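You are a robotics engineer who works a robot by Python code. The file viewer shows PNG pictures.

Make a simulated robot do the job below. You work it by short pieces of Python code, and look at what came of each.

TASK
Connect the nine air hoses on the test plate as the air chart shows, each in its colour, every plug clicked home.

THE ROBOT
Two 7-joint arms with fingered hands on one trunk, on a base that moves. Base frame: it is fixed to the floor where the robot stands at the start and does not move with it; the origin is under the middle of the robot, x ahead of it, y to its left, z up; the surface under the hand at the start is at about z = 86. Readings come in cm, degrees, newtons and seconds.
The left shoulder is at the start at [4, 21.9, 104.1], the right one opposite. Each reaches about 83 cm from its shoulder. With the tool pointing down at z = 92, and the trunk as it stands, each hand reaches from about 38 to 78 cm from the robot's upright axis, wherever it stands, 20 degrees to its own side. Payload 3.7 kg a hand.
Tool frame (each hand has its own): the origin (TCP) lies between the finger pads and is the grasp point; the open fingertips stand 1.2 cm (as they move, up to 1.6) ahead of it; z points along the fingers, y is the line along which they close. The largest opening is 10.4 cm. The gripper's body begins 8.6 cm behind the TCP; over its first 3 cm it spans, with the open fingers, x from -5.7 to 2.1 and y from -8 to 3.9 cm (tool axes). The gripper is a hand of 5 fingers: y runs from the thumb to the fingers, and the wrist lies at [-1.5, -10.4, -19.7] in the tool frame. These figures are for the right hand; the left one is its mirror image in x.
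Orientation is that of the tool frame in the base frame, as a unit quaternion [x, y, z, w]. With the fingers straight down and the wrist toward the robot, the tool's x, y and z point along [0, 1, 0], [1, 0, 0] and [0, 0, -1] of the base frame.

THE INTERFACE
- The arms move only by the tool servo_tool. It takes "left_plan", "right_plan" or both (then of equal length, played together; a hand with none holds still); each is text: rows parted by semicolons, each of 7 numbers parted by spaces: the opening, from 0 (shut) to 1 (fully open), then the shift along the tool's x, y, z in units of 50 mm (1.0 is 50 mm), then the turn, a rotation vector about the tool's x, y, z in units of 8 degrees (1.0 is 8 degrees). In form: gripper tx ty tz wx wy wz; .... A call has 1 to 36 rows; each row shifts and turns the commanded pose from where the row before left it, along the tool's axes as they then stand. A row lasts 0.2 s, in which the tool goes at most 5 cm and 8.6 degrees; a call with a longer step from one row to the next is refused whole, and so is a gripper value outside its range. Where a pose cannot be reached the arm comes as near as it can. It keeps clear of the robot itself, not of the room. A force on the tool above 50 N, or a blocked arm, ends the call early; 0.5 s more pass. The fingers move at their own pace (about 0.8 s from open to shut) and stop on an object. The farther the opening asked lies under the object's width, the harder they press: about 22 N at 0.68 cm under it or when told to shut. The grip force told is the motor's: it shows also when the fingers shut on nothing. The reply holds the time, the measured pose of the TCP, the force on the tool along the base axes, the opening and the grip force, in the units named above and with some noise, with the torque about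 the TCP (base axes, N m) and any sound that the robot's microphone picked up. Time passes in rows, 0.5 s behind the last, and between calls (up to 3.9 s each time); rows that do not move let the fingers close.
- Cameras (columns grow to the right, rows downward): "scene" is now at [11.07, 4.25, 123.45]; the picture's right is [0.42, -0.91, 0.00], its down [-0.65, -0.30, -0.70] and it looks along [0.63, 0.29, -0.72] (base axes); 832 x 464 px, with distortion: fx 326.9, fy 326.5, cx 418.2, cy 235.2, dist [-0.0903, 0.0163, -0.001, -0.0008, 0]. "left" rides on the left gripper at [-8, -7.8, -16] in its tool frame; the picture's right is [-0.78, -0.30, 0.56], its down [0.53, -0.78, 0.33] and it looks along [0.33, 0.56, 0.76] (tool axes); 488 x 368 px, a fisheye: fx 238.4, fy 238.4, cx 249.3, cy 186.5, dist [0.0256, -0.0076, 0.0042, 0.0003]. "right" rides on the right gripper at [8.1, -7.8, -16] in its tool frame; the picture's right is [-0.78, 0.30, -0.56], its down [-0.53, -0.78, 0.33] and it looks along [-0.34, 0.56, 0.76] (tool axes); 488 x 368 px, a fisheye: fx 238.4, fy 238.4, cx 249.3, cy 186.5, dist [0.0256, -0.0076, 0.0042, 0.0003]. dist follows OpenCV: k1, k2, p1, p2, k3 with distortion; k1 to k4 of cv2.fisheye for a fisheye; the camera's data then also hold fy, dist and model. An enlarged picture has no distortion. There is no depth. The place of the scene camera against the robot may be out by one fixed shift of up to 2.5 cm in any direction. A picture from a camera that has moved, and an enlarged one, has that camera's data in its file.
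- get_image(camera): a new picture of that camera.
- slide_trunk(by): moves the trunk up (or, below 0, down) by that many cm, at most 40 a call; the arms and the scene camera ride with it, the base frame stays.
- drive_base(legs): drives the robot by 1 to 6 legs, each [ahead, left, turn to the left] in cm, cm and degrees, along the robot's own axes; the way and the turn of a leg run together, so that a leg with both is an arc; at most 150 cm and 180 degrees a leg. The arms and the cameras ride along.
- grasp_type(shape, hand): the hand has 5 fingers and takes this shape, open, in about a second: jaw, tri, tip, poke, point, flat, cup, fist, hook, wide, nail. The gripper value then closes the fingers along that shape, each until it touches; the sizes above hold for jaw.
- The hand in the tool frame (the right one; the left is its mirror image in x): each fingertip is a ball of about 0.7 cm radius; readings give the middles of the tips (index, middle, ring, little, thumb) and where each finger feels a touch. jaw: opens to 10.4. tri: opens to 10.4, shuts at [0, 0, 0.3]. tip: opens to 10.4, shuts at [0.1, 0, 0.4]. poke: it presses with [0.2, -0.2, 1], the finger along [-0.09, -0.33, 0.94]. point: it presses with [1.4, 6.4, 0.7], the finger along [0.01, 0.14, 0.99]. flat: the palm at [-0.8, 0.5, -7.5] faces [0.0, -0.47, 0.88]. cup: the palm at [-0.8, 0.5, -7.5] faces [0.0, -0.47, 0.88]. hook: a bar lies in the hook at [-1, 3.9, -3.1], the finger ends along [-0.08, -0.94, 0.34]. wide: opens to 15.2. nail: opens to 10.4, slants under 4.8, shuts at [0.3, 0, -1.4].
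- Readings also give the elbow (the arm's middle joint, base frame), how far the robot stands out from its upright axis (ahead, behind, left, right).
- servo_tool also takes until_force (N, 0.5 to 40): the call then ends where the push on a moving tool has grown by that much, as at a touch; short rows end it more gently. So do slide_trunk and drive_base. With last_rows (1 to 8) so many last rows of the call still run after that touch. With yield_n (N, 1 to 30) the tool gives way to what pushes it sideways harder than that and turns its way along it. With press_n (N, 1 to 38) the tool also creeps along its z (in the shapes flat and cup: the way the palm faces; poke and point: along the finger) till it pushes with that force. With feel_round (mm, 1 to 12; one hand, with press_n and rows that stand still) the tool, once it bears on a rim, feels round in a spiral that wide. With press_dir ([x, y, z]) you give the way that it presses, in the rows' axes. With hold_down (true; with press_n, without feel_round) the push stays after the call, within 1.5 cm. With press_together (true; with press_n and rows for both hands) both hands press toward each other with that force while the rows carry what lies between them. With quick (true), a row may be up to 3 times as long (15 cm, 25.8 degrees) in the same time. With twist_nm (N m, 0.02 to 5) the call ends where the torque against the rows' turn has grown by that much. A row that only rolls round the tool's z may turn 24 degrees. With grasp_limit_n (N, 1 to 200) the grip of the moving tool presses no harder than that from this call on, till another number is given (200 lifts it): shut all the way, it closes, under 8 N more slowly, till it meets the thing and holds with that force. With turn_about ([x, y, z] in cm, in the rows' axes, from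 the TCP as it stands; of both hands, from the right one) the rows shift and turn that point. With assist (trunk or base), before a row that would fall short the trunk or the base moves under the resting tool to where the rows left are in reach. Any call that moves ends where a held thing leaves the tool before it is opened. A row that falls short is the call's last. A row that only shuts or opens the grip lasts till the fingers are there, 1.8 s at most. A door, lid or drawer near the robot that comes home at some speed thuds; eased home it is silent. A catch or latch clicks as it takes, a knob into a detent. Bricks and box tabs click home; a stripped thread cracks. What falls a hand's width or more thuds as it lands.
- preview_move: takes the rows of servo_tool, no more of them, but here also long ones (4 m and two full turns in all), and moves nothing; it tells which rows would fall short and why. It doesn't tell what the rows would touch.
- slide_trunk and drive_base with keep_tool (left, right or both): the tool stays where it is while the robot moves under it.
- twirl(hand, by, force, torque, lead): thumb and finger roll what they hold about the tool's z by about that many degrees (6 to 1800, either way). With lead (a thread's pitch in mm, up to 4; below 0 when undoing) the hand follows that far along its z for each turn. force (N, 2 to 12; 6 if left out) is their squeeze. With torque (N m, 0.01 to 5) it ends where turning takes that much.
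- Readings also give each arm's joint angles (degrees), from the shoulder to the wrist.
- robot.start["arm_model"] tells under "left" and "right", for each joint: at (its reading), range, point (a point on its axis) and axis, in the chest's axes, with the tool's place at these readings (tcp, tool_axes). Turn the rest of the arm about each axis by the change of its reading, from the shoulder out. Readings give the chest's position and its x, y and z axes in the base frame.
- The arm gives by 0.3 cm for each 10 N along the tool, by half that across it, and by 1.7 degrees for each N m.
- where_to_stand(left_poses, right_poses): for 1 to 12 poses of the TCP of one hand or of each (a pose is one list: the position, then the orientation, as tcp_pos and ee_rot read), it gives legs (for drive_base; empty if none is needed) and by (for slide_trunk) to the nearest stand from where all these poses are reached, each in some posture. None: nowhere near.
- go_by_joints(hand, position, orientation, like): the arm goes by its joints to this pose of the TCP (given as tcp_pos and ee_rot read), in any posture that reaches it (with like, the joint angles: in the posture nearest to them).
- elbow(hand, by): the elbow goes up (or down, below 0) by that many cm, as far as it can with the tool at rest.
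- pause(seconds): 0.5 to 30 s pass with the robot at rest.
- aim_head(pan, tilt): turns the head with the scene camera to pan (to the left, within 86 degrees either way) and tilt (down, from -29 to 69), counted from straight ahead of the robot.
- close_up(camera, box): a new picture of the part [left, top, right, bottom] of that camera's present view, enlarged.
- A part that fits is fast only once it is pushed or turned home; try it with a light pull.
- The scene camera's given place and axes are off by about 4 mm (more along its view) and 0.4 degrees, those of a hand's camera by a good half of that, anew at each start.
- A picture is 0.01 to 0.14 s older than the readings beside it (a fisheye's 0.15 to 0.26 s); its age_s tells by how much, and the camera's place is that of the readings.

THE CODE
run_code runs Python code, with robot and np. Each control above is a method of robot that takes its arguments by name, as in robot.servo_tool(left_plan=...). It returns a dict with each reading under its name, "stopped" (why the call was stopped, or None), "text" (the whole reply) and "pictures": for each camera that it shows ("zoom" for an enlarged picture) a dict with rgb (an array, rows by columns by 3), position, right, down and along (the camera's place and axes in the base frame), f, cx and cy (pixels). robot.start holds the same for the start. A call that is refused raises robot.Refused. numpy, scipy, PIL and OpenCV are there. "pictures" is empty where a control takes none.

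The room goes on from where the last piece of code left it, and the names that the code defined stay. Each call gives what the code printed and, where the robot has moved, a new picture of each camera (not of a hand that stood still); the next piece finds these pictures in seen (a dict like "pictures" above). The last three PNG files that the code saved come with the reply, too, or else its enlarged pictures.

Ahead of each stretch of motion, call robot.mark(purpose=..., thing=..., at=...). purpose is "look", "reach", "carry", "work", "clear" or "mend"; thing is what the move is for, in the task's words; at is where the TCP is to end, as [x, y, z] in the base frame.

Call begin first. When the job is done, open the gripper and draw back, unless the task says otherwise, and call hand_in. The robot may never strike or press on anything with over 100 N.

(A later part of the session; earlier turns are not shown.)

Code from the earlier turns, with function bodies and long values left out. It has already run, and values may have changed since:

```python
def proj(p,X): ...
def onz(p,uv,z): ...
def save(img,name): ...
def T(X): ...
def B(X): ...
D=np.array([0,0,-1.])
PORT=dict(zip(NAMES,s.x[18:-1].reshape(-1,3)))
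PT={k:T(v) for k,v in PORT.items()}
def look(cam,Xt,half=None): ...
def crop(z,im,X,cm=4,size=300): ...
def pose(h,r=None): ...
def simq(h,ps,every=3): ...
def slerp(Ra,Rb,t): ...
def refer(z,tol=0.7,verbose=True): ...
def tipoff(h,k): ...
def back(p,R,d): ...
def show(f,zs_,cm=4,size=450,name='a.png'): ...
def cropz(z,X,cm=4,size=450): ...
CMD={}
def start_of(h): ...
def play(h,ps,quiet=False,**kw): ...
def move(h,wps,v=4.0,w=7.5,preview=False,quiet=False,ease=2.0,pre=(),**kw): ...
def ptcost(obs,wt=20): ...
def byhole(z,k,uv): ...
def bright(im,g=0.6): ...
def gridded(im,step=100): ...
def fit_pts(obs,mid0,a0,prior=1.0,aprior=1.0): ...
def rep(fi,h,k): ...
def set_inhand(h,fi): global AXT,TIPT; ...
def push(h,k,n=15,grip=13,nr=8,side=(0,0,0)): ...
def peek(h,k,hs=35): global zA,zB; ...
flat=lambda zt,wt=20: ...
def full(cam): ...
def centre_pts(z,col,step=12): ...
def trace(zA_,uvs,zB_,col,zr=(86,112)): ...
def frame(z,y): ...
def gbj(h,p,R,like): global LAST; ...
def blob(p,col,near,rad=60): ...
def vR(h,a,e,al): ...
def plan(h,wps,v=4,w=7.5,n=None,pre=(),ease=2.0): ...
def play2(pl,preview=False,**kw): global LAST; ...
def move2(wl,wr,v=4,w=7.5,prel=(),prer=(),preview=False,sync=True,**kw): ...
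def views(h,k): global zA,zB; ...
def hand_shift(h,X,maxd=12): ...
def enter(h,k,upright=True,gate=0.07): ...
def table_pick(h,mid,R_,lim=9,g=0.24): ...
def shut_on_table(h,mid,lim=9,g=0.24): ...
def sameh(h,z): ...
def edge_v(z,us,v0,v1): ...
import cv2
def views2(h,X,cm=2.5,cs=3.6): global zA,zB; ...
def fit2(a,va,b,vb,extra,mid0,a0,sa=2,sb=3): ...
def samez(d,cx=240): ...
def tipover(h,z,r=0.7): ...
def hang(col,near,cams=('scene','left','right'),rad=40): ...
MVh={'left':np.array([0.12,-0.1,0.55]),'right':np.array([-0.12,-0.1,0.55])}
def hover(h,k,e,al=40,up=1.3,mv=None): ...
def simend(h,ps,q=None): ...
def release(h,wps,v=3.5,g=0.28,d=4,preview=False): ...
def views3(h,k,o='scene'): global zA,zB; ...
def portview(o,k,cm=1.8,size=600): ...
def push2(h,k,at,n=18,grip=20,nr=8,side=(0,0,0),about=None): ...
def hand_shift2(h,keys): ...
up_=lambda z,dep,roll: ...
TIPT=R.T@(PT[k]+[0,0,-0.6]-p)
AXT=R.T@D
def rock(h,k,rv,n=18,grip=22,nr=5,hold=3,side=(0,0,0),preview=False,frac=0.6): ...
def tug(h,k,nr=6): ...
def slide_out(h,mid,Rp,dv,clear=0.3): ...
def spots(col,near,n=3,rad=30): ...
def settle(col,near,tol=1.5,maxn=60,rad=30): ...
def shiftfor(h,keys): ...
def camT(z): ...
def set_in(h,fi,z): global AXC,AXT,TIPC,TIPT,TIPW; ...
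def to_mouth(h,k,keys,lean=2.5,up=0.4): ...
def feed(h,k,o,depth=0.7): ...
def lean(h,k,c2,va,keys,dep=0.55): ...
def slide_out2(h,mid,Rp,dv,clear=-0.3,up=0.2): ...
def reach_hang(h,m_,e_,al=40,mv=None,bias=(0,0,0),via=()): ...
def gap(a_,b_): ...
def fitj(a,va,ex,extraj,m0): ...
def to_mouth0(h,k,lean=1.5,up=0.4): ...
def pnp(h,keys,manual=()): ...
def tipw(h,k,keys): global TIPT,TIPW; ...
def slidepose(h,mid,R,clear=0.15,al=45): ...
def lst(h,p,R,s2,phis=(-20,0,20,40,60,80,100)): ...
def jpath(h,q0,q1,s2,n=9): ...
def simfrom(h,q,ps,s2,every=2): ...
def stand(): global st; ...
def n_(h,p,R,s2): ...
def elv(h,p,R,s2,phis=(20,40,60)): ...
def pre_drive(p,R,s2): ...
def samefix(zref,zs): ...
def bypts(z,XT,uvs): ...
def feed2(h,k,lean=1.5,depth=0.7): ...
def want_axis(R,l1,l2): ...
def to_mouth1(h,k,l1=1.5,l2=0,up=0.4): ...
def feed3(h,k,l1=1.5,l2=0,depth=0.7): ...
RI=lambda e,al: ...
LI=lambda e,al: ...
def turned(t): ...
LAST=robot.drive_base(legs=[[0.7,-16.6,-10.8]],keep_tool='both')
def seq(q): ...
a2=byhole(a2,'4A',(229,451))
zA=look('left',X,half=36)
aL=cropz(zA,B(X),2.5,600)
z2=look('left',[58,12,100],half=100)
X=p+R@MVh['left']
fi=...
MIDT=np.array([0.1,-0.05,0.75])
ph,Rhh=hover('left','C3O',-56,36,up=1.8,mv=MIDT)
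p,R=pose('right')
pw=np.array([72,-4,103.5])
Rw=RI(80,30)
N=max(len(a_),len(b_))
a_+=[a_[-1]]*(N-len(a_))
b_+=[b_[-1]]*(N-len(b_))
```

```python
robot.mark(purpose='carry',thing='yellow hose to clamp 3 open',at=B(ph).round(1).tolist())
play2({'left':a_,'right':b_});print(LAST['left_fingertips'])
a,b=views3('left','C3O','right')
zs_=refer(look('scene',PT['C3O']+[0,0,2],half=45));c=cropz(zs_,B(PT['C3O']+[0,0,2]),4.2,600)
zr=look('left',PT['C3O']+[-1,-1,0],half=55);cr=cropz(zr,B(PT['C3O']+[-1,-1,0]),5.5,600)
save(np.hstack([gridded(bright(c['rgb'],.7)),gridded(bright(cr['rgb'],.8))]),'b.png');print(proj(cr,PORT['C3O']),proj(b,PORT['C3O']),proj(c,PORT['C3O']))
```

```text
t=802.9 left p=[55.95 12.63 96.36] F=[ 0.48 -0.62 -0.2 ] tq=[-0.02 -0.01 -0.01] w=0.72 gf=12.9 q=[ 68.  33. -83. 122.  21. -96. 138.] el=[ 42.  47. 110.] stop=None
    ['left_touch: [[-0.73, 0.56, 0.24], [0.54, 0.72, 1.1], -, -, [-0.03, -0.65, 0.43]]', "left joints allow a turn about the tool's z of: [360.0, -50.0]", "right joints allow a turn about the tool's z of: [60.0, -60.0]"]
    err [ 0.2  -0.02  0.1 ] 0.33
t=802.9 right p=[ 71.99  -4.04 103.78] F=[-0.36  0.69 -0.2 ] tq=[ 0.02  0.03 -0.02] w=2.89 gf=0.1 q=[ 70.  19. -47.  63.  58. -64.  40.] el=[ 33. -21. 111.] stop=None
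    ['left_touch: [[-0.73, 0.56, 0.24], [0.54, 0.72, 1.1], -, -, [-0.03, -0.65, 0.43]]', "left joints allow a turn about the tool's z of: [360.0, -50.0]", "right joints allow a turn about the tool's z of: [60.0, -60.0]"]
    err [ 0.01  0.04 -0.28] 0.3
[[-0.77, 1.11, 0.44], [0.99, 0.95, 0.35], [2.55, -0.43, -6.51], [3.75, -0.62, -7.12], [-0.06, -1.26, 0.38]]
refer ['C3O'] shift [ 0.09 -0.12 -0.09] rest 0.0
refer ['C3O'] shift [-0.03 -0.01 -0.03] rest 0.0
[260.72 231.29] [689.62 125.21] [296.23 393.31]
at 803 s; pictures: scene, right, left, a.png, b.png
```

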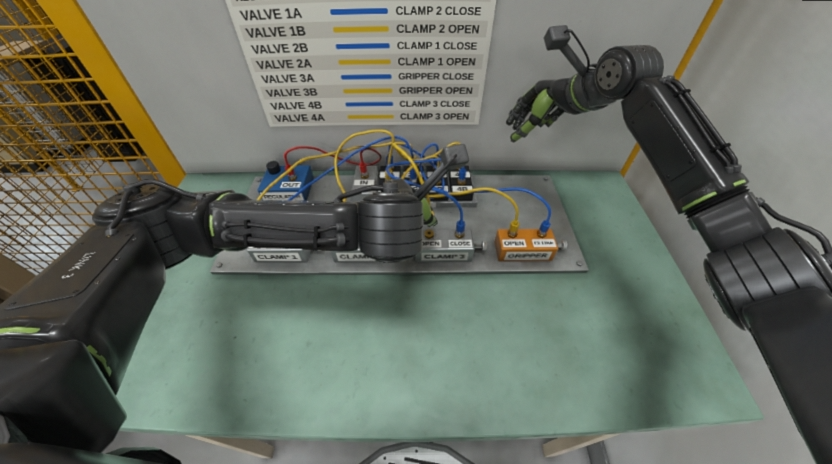

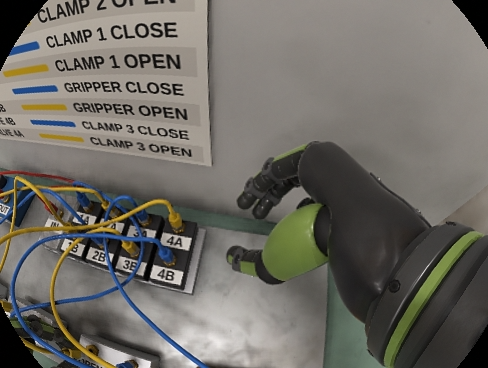

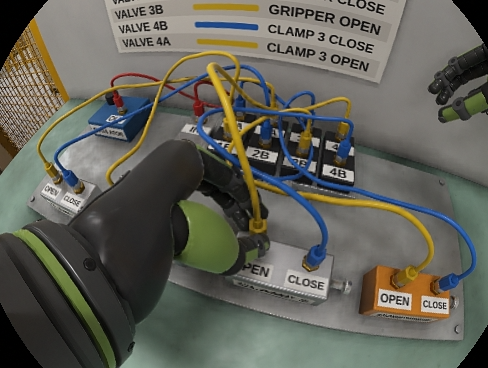

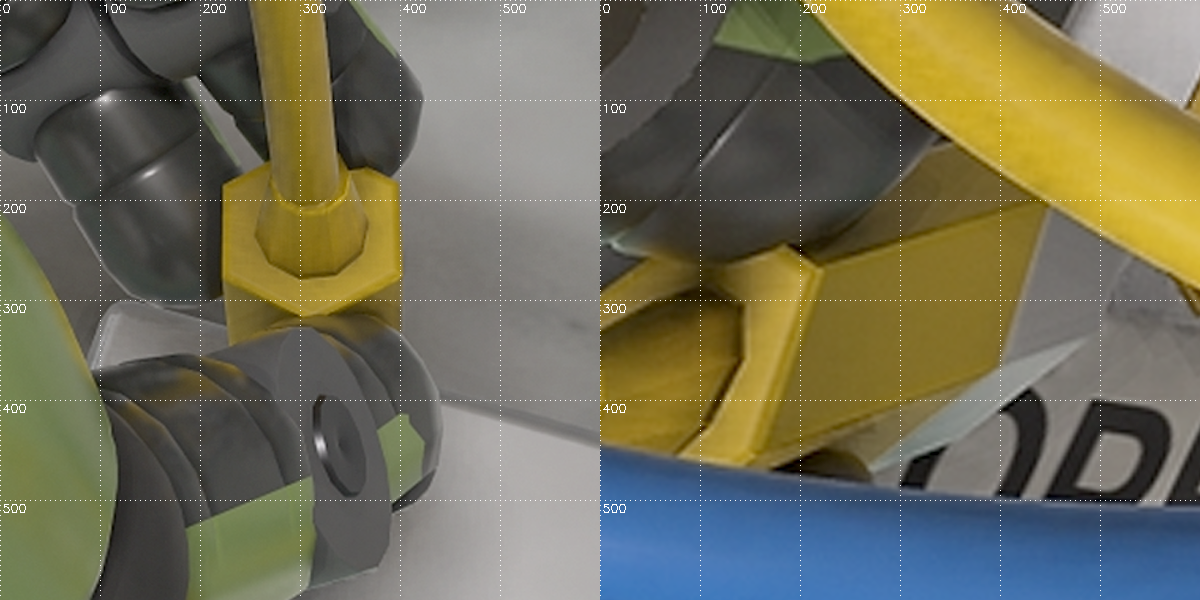

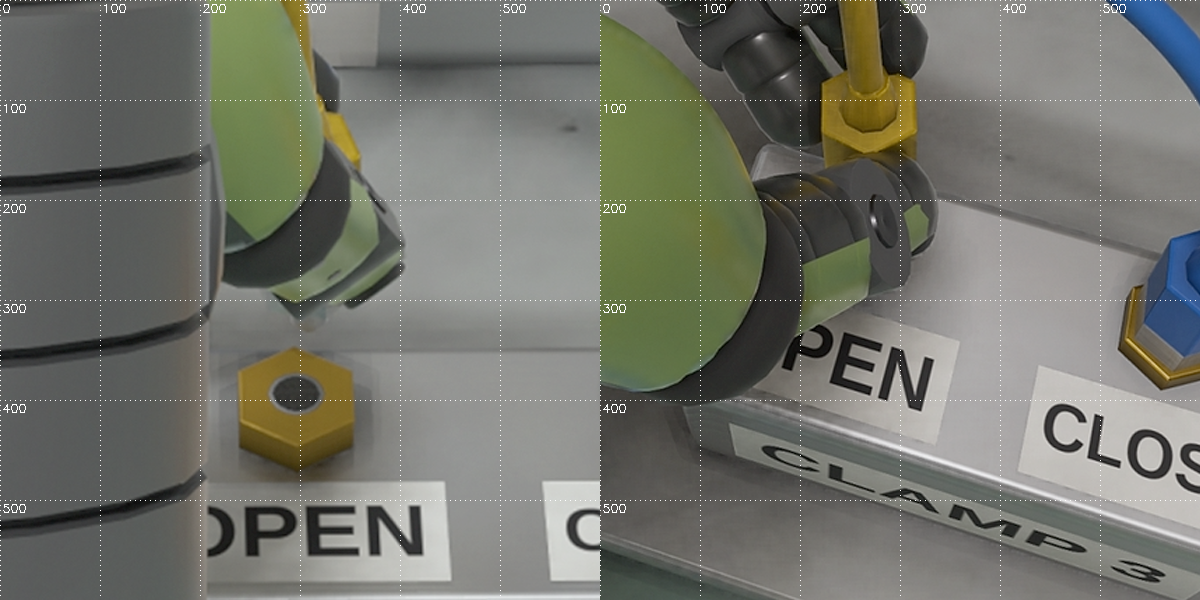

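```python
REFO=T(onz(c,np.array([(445,481),(451,581),(543,482),(551,581)],float),91.09));print(REFO)
cr2=bypts(cr,REFO,np.array([(358,341),(335,444),(439,366),(418,471)],float));a2=samefix(cr,cr2)(a)
zB0=look('right',PT['C3O']+[-0.5,0,1.5],half=30);b=cropz(zB0,B(PT['C3O']+[-0.5,0,1.8]),8,800);save(gridded(bright(b['rgb'],.7)),'a.png');print(proj(b,PORT['C3O']),proj(b,B(REFO)))
```

```text
[[55.16 10.18 91.09]
 [53.35 10.19 91.09]
 [55.14  8.78 91.09]
 [53.34  8.79 91.09]]
ref shift [[0.05, 0.03, 0.01], [0.02, 0.07, 0.0], [0.03, 0.08, 0.0], [0.02, 0.09, -0.0]]
[538.19 299.74] [[679.73 441.63]
 [584.57 660.53]
 [790.58 462.71]
 [702.15 680.55]]
at 803 s; pictures: a.png
```

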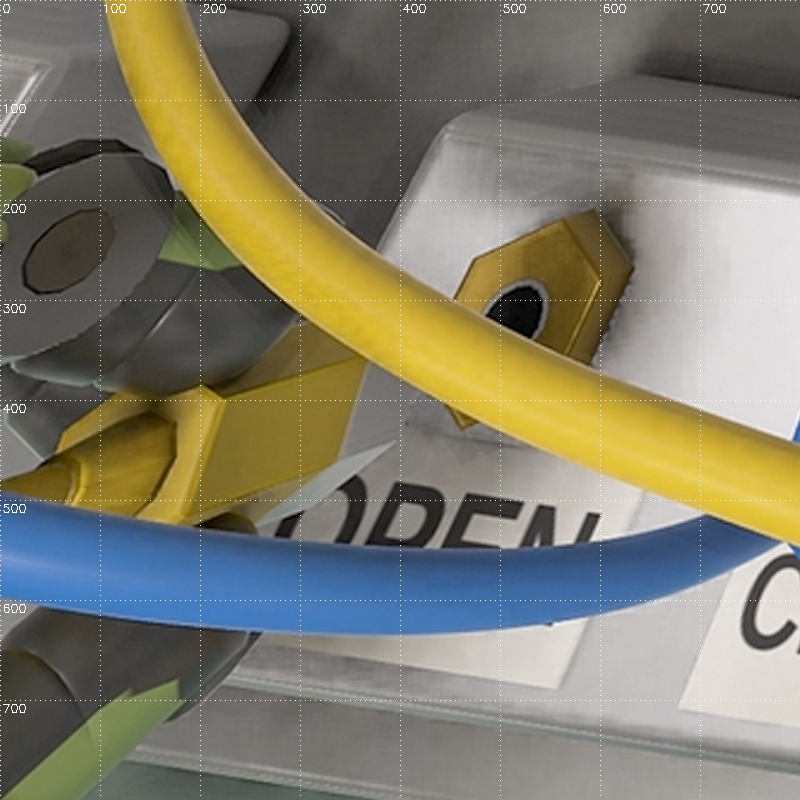

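```python
b2=bypts(b,np.array([PT['C3O'],REFO[1],REFO[3]]),np.array([(513,323),(557,688),(678,707)],float));fxR=samefix(b,b2)
p,R=pose('left');X=p+R@MIDT
va=[(223,184),(222,277),(311,317),(401,274),(397,181),None]
ex=[(a2,None,-1,(227,340),2),(a2,None,-3,(400,325),2),(c,0.8,None,(311,318),4)]
exj=[(b2,-2.6,0,(186,522),3),(b2,-2.6,1,(226,397),3),(b2,-0.78,0,(335,465),3),(b2,-0.78,1,(368,358),3)]
fi=fitj(a2,va,ex,exj,X);rep(fi,'left','C3O');show(fi,[a2,b2,c],cm=3.6,size=500)
```

```text
ref shift [[0.2, -0.1, -0.11], [0.19, -0.12, -0.12], [0.19, -0.11, -0.11]]
cost 8.0 axis [-0.03 -0.05 -1.  ] | tool mid [ 0.1  -0.04  0.84] axis [ 0.56 -0.05  0.82] | tip-port [-0.22 -0.12  1.64]
at 803 s; pictures: a.png
```

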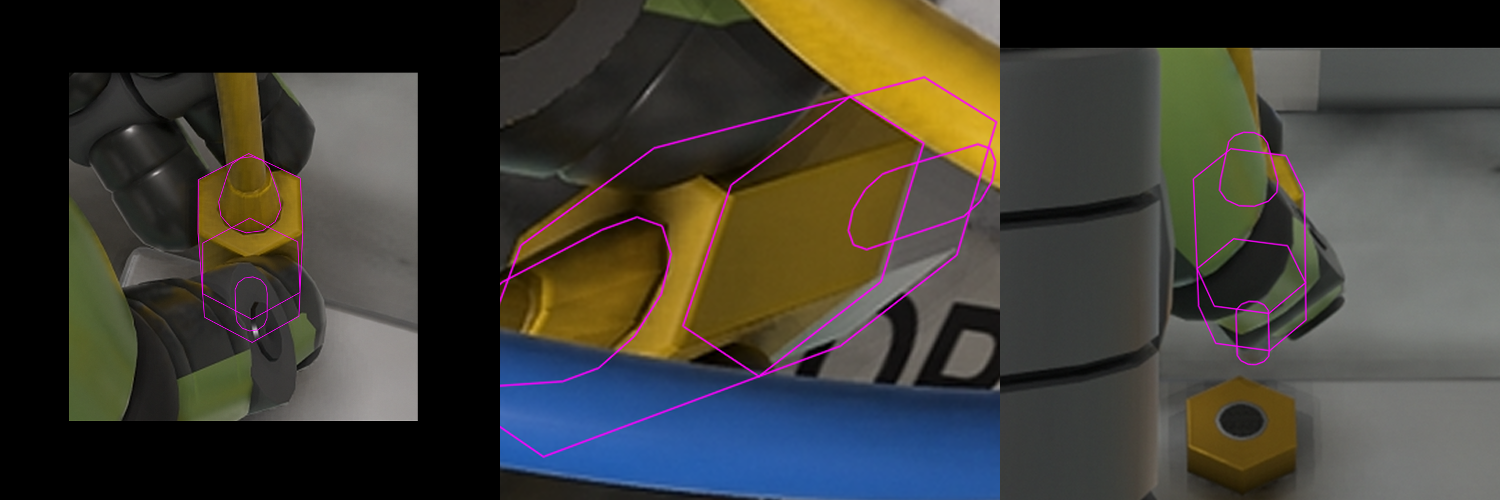

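```python
set_in('left',fi,a2);to_mouth1('left','C3O',1.5,1,up=0.45)
MIDT=TIPT-2.3*AXT
p,R=pose('left');X=p+R@MIDT
a=cropz(look('left',X,half=36),B(X),2.5,600)
zB0=look('right',PT['C3O']+[-0.5,0,1.5],half=30);b=cropz(zB0,B(PT['C3O']+[-0.5,0,1.8]),8,800)
save(np.hstack([np.pad(gridded(bright(a['rgb'],.7)),((0,200),(0,0),(0,0))),gridded(bright(b['rgb'],.7))]),'a.png')
zs_=refer(look('scene',PT['C3O']+[0,0,1.5],half=45));c=cropz(zs_,B(PT['C3O']+[0,0,1]),3.6,600)
zr=look('left',PT['C3O']+[-1,-1,0],half=55);cr=cropz(zr,B(PT['C3O']+[-1,-1,0]),5.5,600)
save(np.hstack([gridded(bright(c['rgb'],.7)),gridded(bright(cr['rgb'],.8))]),'b.png');print(proj(cr,B(REFO)),proj(b,PORT['C3O']),proj(b,B(REFO)),proj(c,PORT['C3O']))
```

```text
t=804.5 left p=[55.92 12.65 95.27] F=[-0.04 -0.2  -0.6 ] tq=[-0.04  0.03 -0.01] w=0.72 gf=13.3 q=[ 66.  31. -86. 121.  15. -98. 138.] el=[ 41.  46. 109.] stop=None
    ['left_touch: [[-0.74, 0.6, 0.35], [0.51, 0.71, 1.1], -, -, [-0.09, -0.67, 0.46]]', "left joints allow a turn about the tool's z of: [360.0, -50.0]"]
    err [ 0.2  -0.05 -0.03] 0.17
[-0.09  0.03  0.54]
[[357.99 338.8 ]
 [333.38 441.11]
 [436.59 362.74]
 [416.29 466.85]] [539.05 298.99] [[680.93 441.21]
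 [585.26 660.98]
 [792.05 462.29]
 [703.16 681.  ]] [297.82 354.42]
at 805 s; pictures: scene, left, a.png, b.png
```

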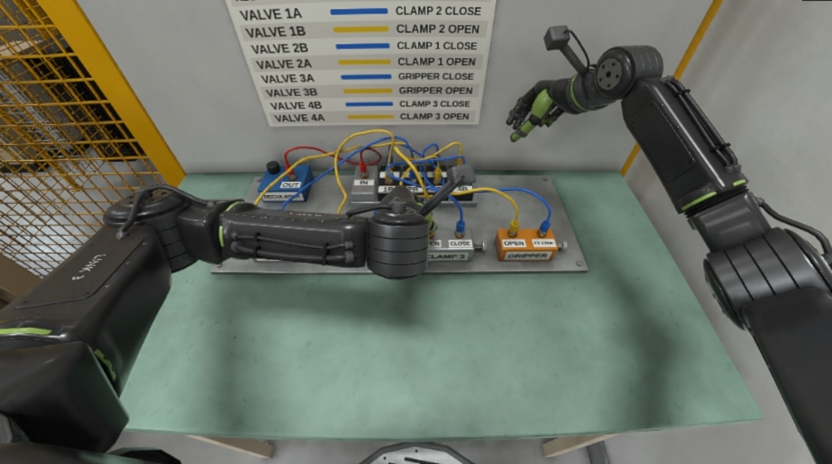

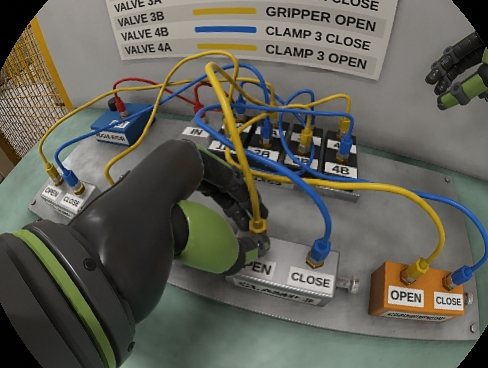

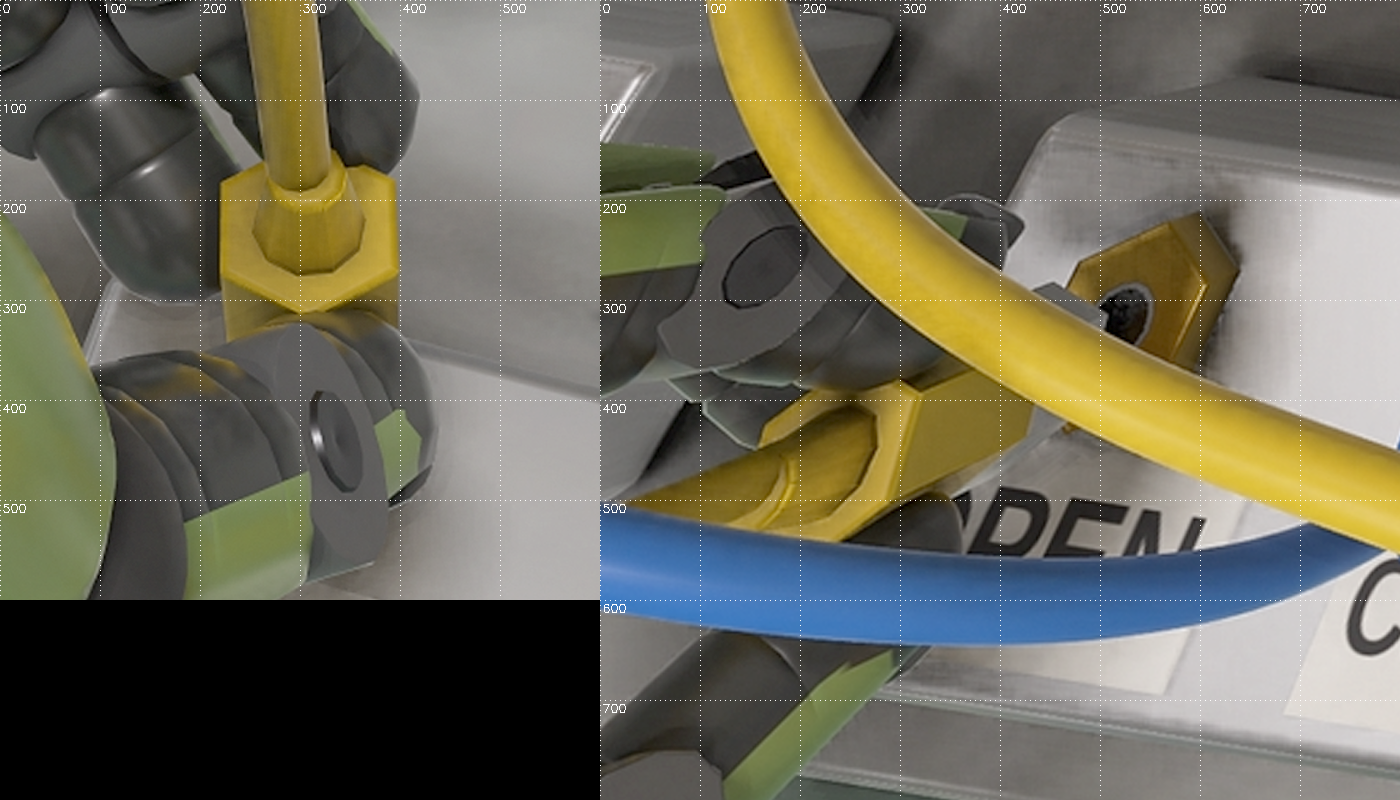

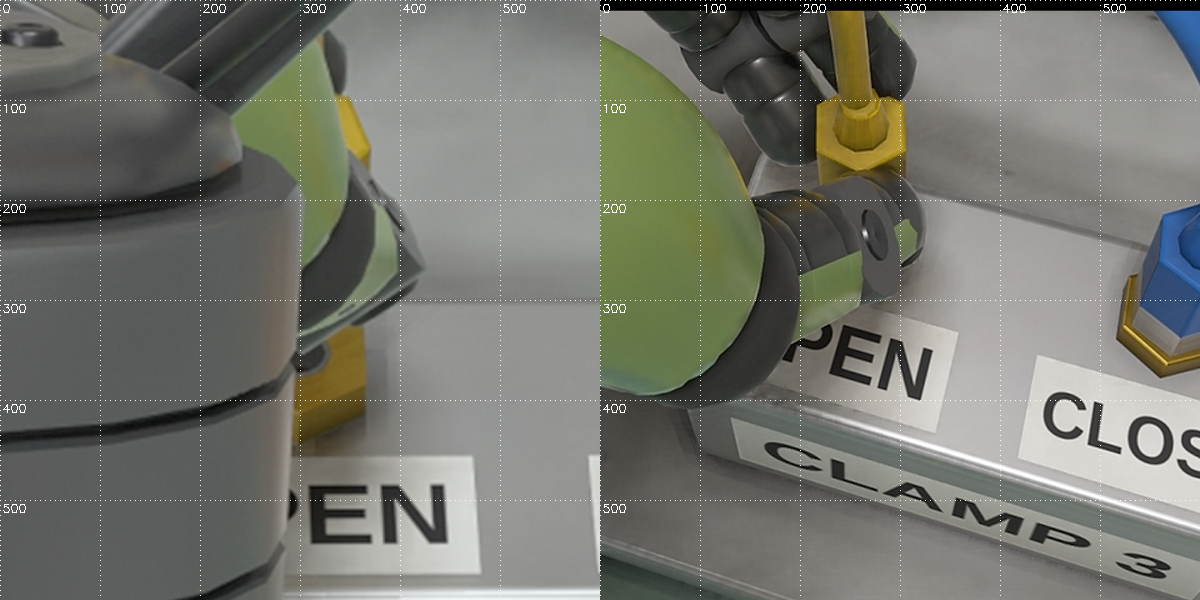

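```python
b2=bypts(b,np.array([PT['C3O'],REFO[1],REFO[3]]),np.array([(520,322),(565,694),(684,714)],float))
cr2=bypts(cr,REFO,np.array([(357,330),(335,432),(437,355),(417,459)],float));a2=samefix(cr,cr2)(a)
va=[(220,183),(220,276),(309,315),(399,271),(395,177),None]
ex=[(a2,None,-1,(225,338),2),(a2,None,-3,(398,320),2)]
exj=[(b2,-2.6,0,(287,508),3),(b2,-2.6,1,(322,392),3),(b2,-0.78,0,(428,437),3),(b2,0,1,(508,310),3),(b2,0,2,(455,283),3)]
fi=fitj(a2,va,ex,exj,X);rep(fi,'left','C3O');show(fi,[a2,b2,c],cm=4.6,size=550)
```

```text
ref shift [[0.2, -0.05, -0.08], [0.23, -0.02, -0.09], [0.23, -0.03, -0.09]]
ref shift [[-0.13, -0.05, -0.05], [-0.14, -0.01, -0.04], [-0.12, -0.02, -0.05], [-0.11, -0.01, -0.04]]
cost 10.8 axis [ 0.06 -0.01 -1.  ] | tool mid [ 0.1  -0.15  0.93] axis [ 0.55 -0.03  0.84] | tip-port [-0.08 -0.09  0.46]
at 805 s; pictures: a.png
```

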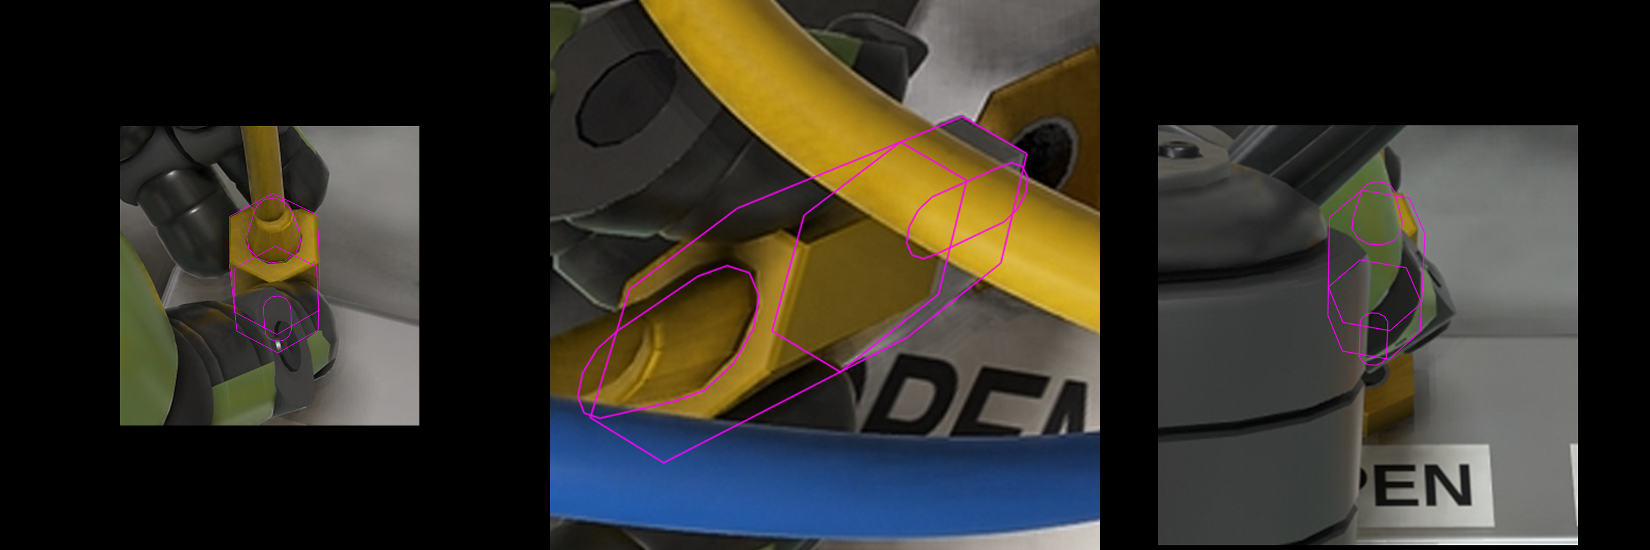

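```python
set_in('left',fi,a2);feed3('left','C3O',1.5,1,depth=0.7)
if tipoff('left','C3O')[2]<-0.2:
    print(push('left','C3O',n=15,grip=15))
```

```text
t=806.3 left p=[56.08 12.71 94.53] F=[-0.51  0.01 -0.8 ] tq=[-0.03  0.04  0.01] w=0.72 gf=13.1 q=[ 67.  31. -86. 120.  17. -97. 138.] el=[ 42.  46. 109.] stop=stopped in row 5 (left hand): the force on the tool changed by as much as was asked; the commanded pose now lies on the row's line, as far along as the tool got
    ['left_touch: [[-0.79, 0.58, 0.33], [0.47, 0.7, 1.15], -, -, [-0.1, -0.71, 0.42]]', "left joints allow a turn about the tool's z of: [360.0, -50.0]", "stopped in row 5 (left hand): the force on the tool changed by as much as was asked; the commanded pose now lies on the row's line, as far along as the tool got"]
    err [ 0.19 -0.05 -0.44] 0.44
tip-port [ 0.01  0.01 -0.29]
t=808.0 left p=[55.91 12.7  93.64] F=[-2.79  1.74 12.7 ] tq=[ 0.    0.02 -0.01] w=0.76 gf=15.2 q=[ 66.  31. -87. 119.  15. -96. 139.] el=[ 41.  46. 108.] stop=None
    ['left_mean force: [-2.28, 0.9, 8.86]', 'left_touch: [[-0.94, 0.72, 0.25], [0.57, 0.59, 0.95], -, -, [-0.15, -0.57, 0.43]]', 'right_mean force: [0.08, -0.01, -0.02]', "left joints allow a turn about the tool's z of: [360.0, -50.0]", 'heard: snap']
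    err [0.17 0.   0.89] 0.76
tip-port [-0.13 -0.   -1.18] [[-0.99, 1.08, 0.37], [1.03, 0.86, 0.3], [2.55, -0.43, -6.51], [3.75, -0.62, -7.12], [-0.05, -1.12, 0.23]]
True
at 808 s; pictures: scene, left
```

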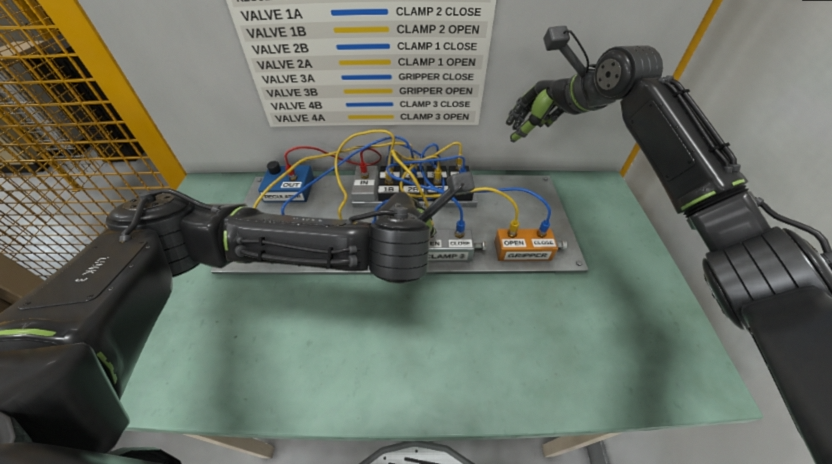

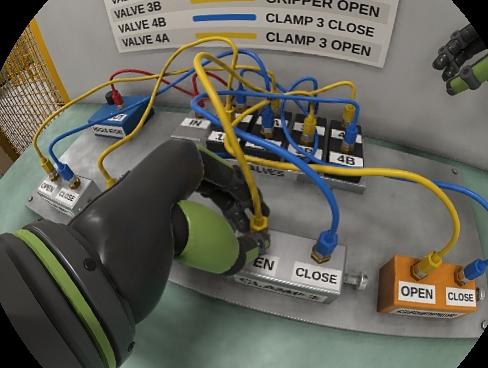

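```python
print(tug('left','C3O',5))
CMD.pop('left',None);p,R=pose('left');pr0,Rr0=start_of('right')
Rl=LI(-80,40)
a_=plan('left',[(back(p,R,3.5),R,0.26),(np.array([49.5,13,98.5]),slerp(R,Rl,0.4),0.35),(np.array([39,5,97]),Rl,0.6)],2.5,pre=(0.26,0.26))
b_=plan('right',[(np.array([62,-14,107]),slerp(Rr0,RI(75,28),0.5),0.45),(np.array([45,-22,104]),RI(75,28),0.6)],2.8,ease=3)
print(len(a_),len(b_));N=max(len(a_),len(b_));a_+=[a_[-1]]*(N-len(a_));b_+=[b_[-1]]*(N-len(b_));print(gap(a_,b_));simq('left',a_,3);simq('right',b_,3);play2({'left':a_,'right':b_},True)
```

```text
t=809.3 left p=[56.01 12.67 94.02] F=[-0.86  0.29 -5.3 ] tq=[ 0.09  0.01 -0.01] w=0.69 gf=14.6 q=[ 66.  31. -86. 120.  16. -97. 138.] el=[ 41.  46. 109.] stop=None
    ['left_mean force: [-1.77, 0.24, -0.83]', 'left_touch: [[-0.73, 0.68, 0.19], [0.6, 0.53, 0.95], -, -, [0.04, -0.68, 0.42]]', 'right_mean force: [-0.19, 0.35, 0.03]', "left joints allow a turn about the tool's z of: [360.0, -50.0]"]
    err [-0.11  0.03 -0.38] 0.76
tip-port [-0.06 -0.02 -0.8 ]
-5.3
14 16
[23, 24, 24, 25, 26, 28, 29, 30, 31, 31, 30, 29, 29, 28, 28, 28]
0 True [ 66.  31. -86. 119.  16. -97. 138.] [ 42.  46. 108.]
3 True [ 67.  33. -85. 123.  18. -99. 137.] [ 42.  47. 109.]
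6 True [ 68.  37. -84. 136.  20. -99. 136.] [ 41.  49. 110.]
9 True [  66.   31.  -87.  142.   17. -101.  138.] [ 42.  46. 108.]
12 True [  63.   23.  -91.  141.   12. -102.  139.] [ 42.  42. 106.]
15 True [  63.   22.  -92.  140.   11. -101.  139.] [ 42.  41. 106.]
0 True [ 70.  19. -47.  63.  58. -64.  40.] [ 33. -21. 111.]
3 True [ 68.  28. -45.  75.  60. -69.  42.] [ 30. -26. 111.]
6 True [ 64.  41. -41.  89.  65. -73.  45.] [ 25. -31. 110.]
9 True [ 56.  54. -35. 102.  70. -73.  47.] [ 18. -35. 110.]
12 True [ 42.  70. -29. 114.  77. -65.  48.] [ 10. -38. 112.]
15 True [ 32.  82. -26. 119.  82. -54.  48.] [  5. -39. 116.]
16 rows ['every row is in reach']
at 809 s; pictures: scene, left
```

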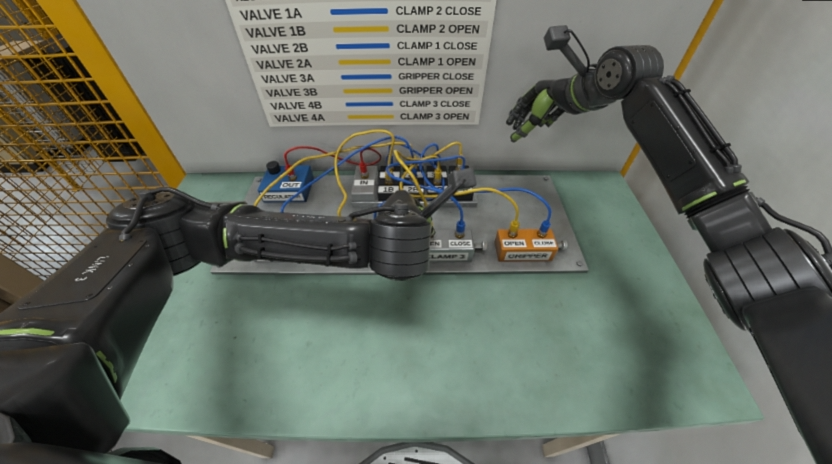

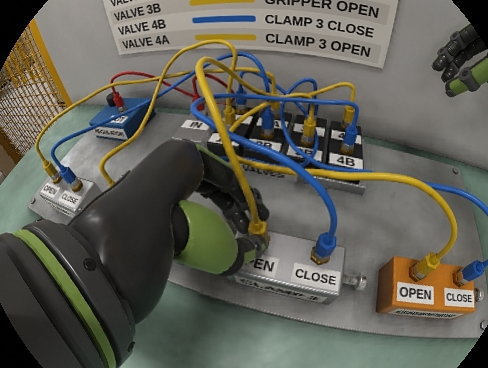

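```python
a_=plan('left',[(back(p,R,3.2),R,0.26),(np.array([50,13.6,97.5]),slerp(R,Rl,0.3),0.3),(np.array([40,5,97]),Rl,0.6)],2.5,pre=(0.26,0.26))
b_=plan('right',[(np.array([62,-13,107]),slerp(Rr0,RI(75,28),0.5),0.45),(np.array([47,-20,105]),RI(75,28),0.6)],2.8,ease=3)
N=max(len(a_),len(b_));a_+=[a_[-1]]*(N-len(a_));b_+=[b_[-1]]*(N-len(b_));print(min(gap(a_,b_)),simend('left',a_),simend('right',b_));play2({'left':a_,'right':b_},True)
robot.mark(purpose='clear',thing='test plate with all nine hoses',at=B([40,5,97]).round(1).tolist())
play2({'left':a_,'right':b_})
```

```text
23 (True, array([ 64.,  24., -91., 139.,  12., -99., 138.]), 3, array([ 42.,  42., 106.])) (True, array([ 40.,  73., -28., 118.,  77., -63.,  52.]), 26, array([  8., -38., 113.]))
15 rows ['every row is in reach']
t=814.2 left p=[40.    5.   97.07] F=[-0.85 -0.12  0.7 ] tq=[-0.   -0.02  0.02] w=6.1 gf=0.1 q=[ 63.  24. -90. 140.  12. -99. 137.] el=[ 42.  42. 106.] stop=None
    ["left joints allow a turn about the tool's z of: [360.0, -40.0]", "right joints allow a turn about the tool's z of: [140.0, -190.0]"]
    err [-0.    0.   -0.07] 0.11
t=814.2 right p=[ 46.84 -20.27 105.04] F=[-0.18 -0.37  0.3 ] tq=[-0.01  0.    0.01] w=6.35 gf=0.1 q=[ 39.  74. -28. 118.  78. -62.  51.] el=[  8. -38. 113.] stop=None
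    ["left joints allow a turn about the tool's z of: [360.0, -40.0]", "right joints allow a turn about the tool's z of: [140.0, -190.0]"]
    err [ 0.16  0.27 -0.04] 0.45
at 814 s; pictures: scene, right, left
```

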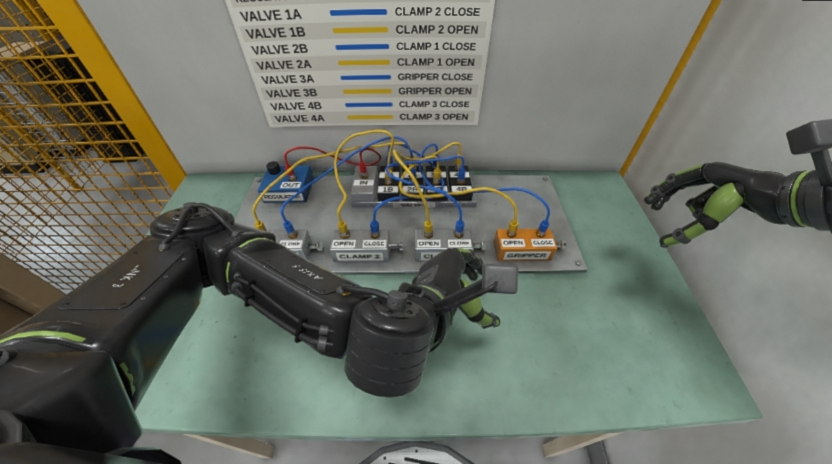

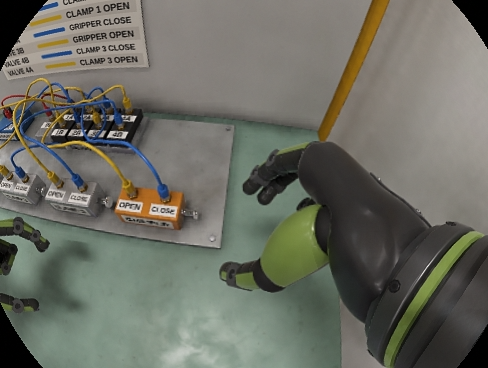

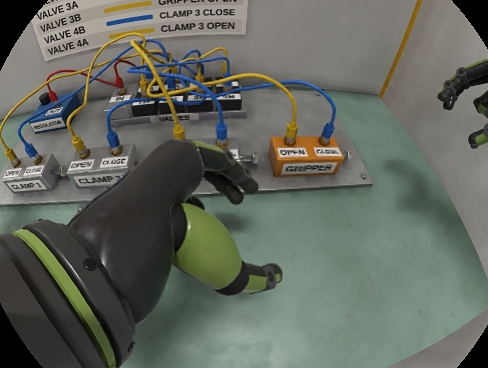

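```python
s_=full('scene')
z0=robot.close_up(camera='scene',box=[225,0,575,275])['pictures']['zoom']['rgb'];save(z0,'a.png')
tiles=[]
for k in PT:
    z=look('scene',PT[k]+[0,0,1],half=30);t=bright(crop(z,z['rgb'],B(PT[k]+[0,0,1.2]),2.6,260),.75).copy();cv2.putText(t,k,(4,18),0,0.6,(255,255,255),2);tiles.append(t)
save(np.vstack([np.hstack(tiles[i:i+6]) for i in (0,6,12)]),'b.png')
tiles=[]
for k in PT:
    cam='right' if k in('4A','4B','3A','3B','2A','2B','GO','GC','C3C','C3O') else 'left'
    z=look(cam,PT[k]+[0,0,1],half=25);t=bright(crop(z,z['rgb'],B(PT[k]+[0,0,1.2]),3.4,260),.75).copy();cv2.putText(t,k,(4,18),0,0.6,(255,255,255),2);tiles.append(t)
save(np.vstack([np.hstack(tiles[i:i+6]) for i in (0,6,12)]),'c.png')
```

```text
at 814 s; pictures: a.png, b.png, c.png
```

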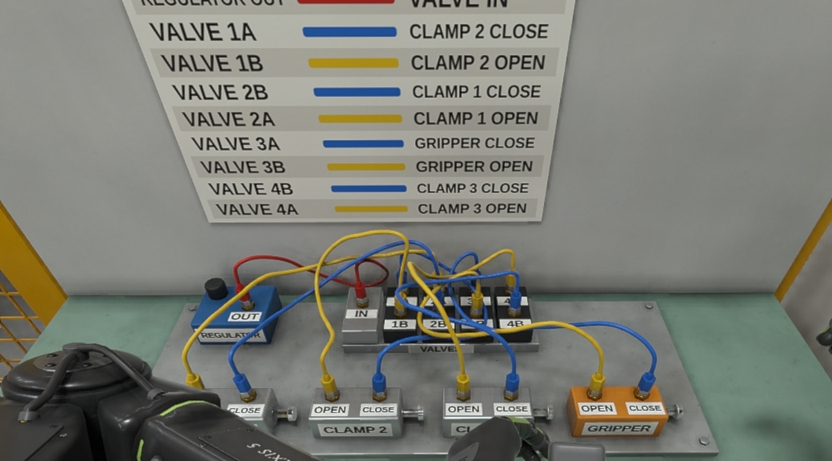

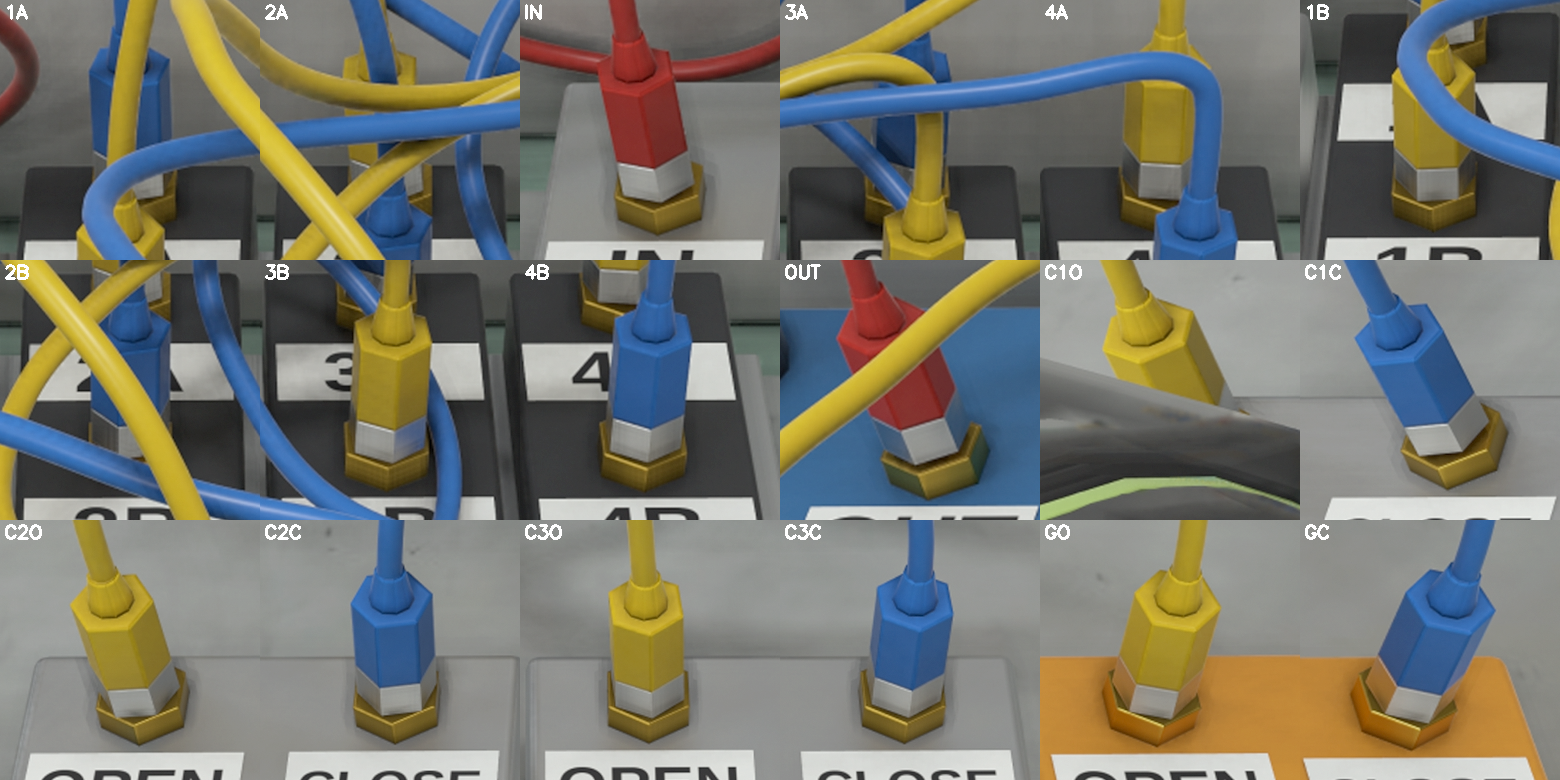

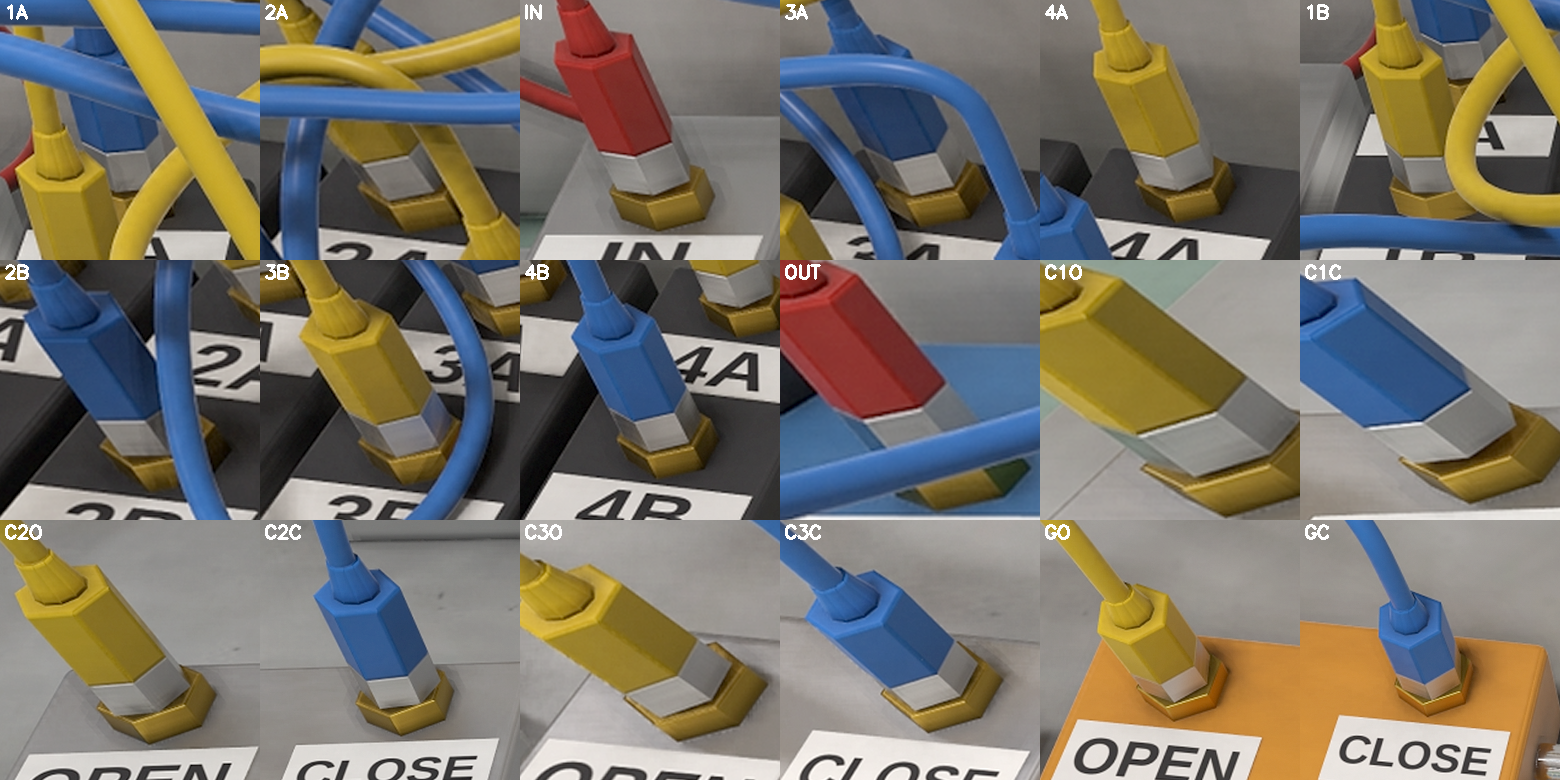

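```python
ZZ={}
for k in ('C1C','OUT','C2O'):
    zs_=look('scene',PT[k]+[0,0,1],half=30);zl=look('left',PT[k]+[0,0,1],half=25)
    ZZ[k]=(cropz(zs_,B(PT[k]+[0,0,1.2]),2.4,500),cropz(zl,B(PT[k]+[0,0,1.2]),4.2,500))
save(np.vstack([np.hstack([gridded(bright(ZZ[k][i]['rgb'],.7),50) for k in ZZ]) for i in (0,1)]),'a.png')
```

```text
at 814 s; pictures: a.png
```

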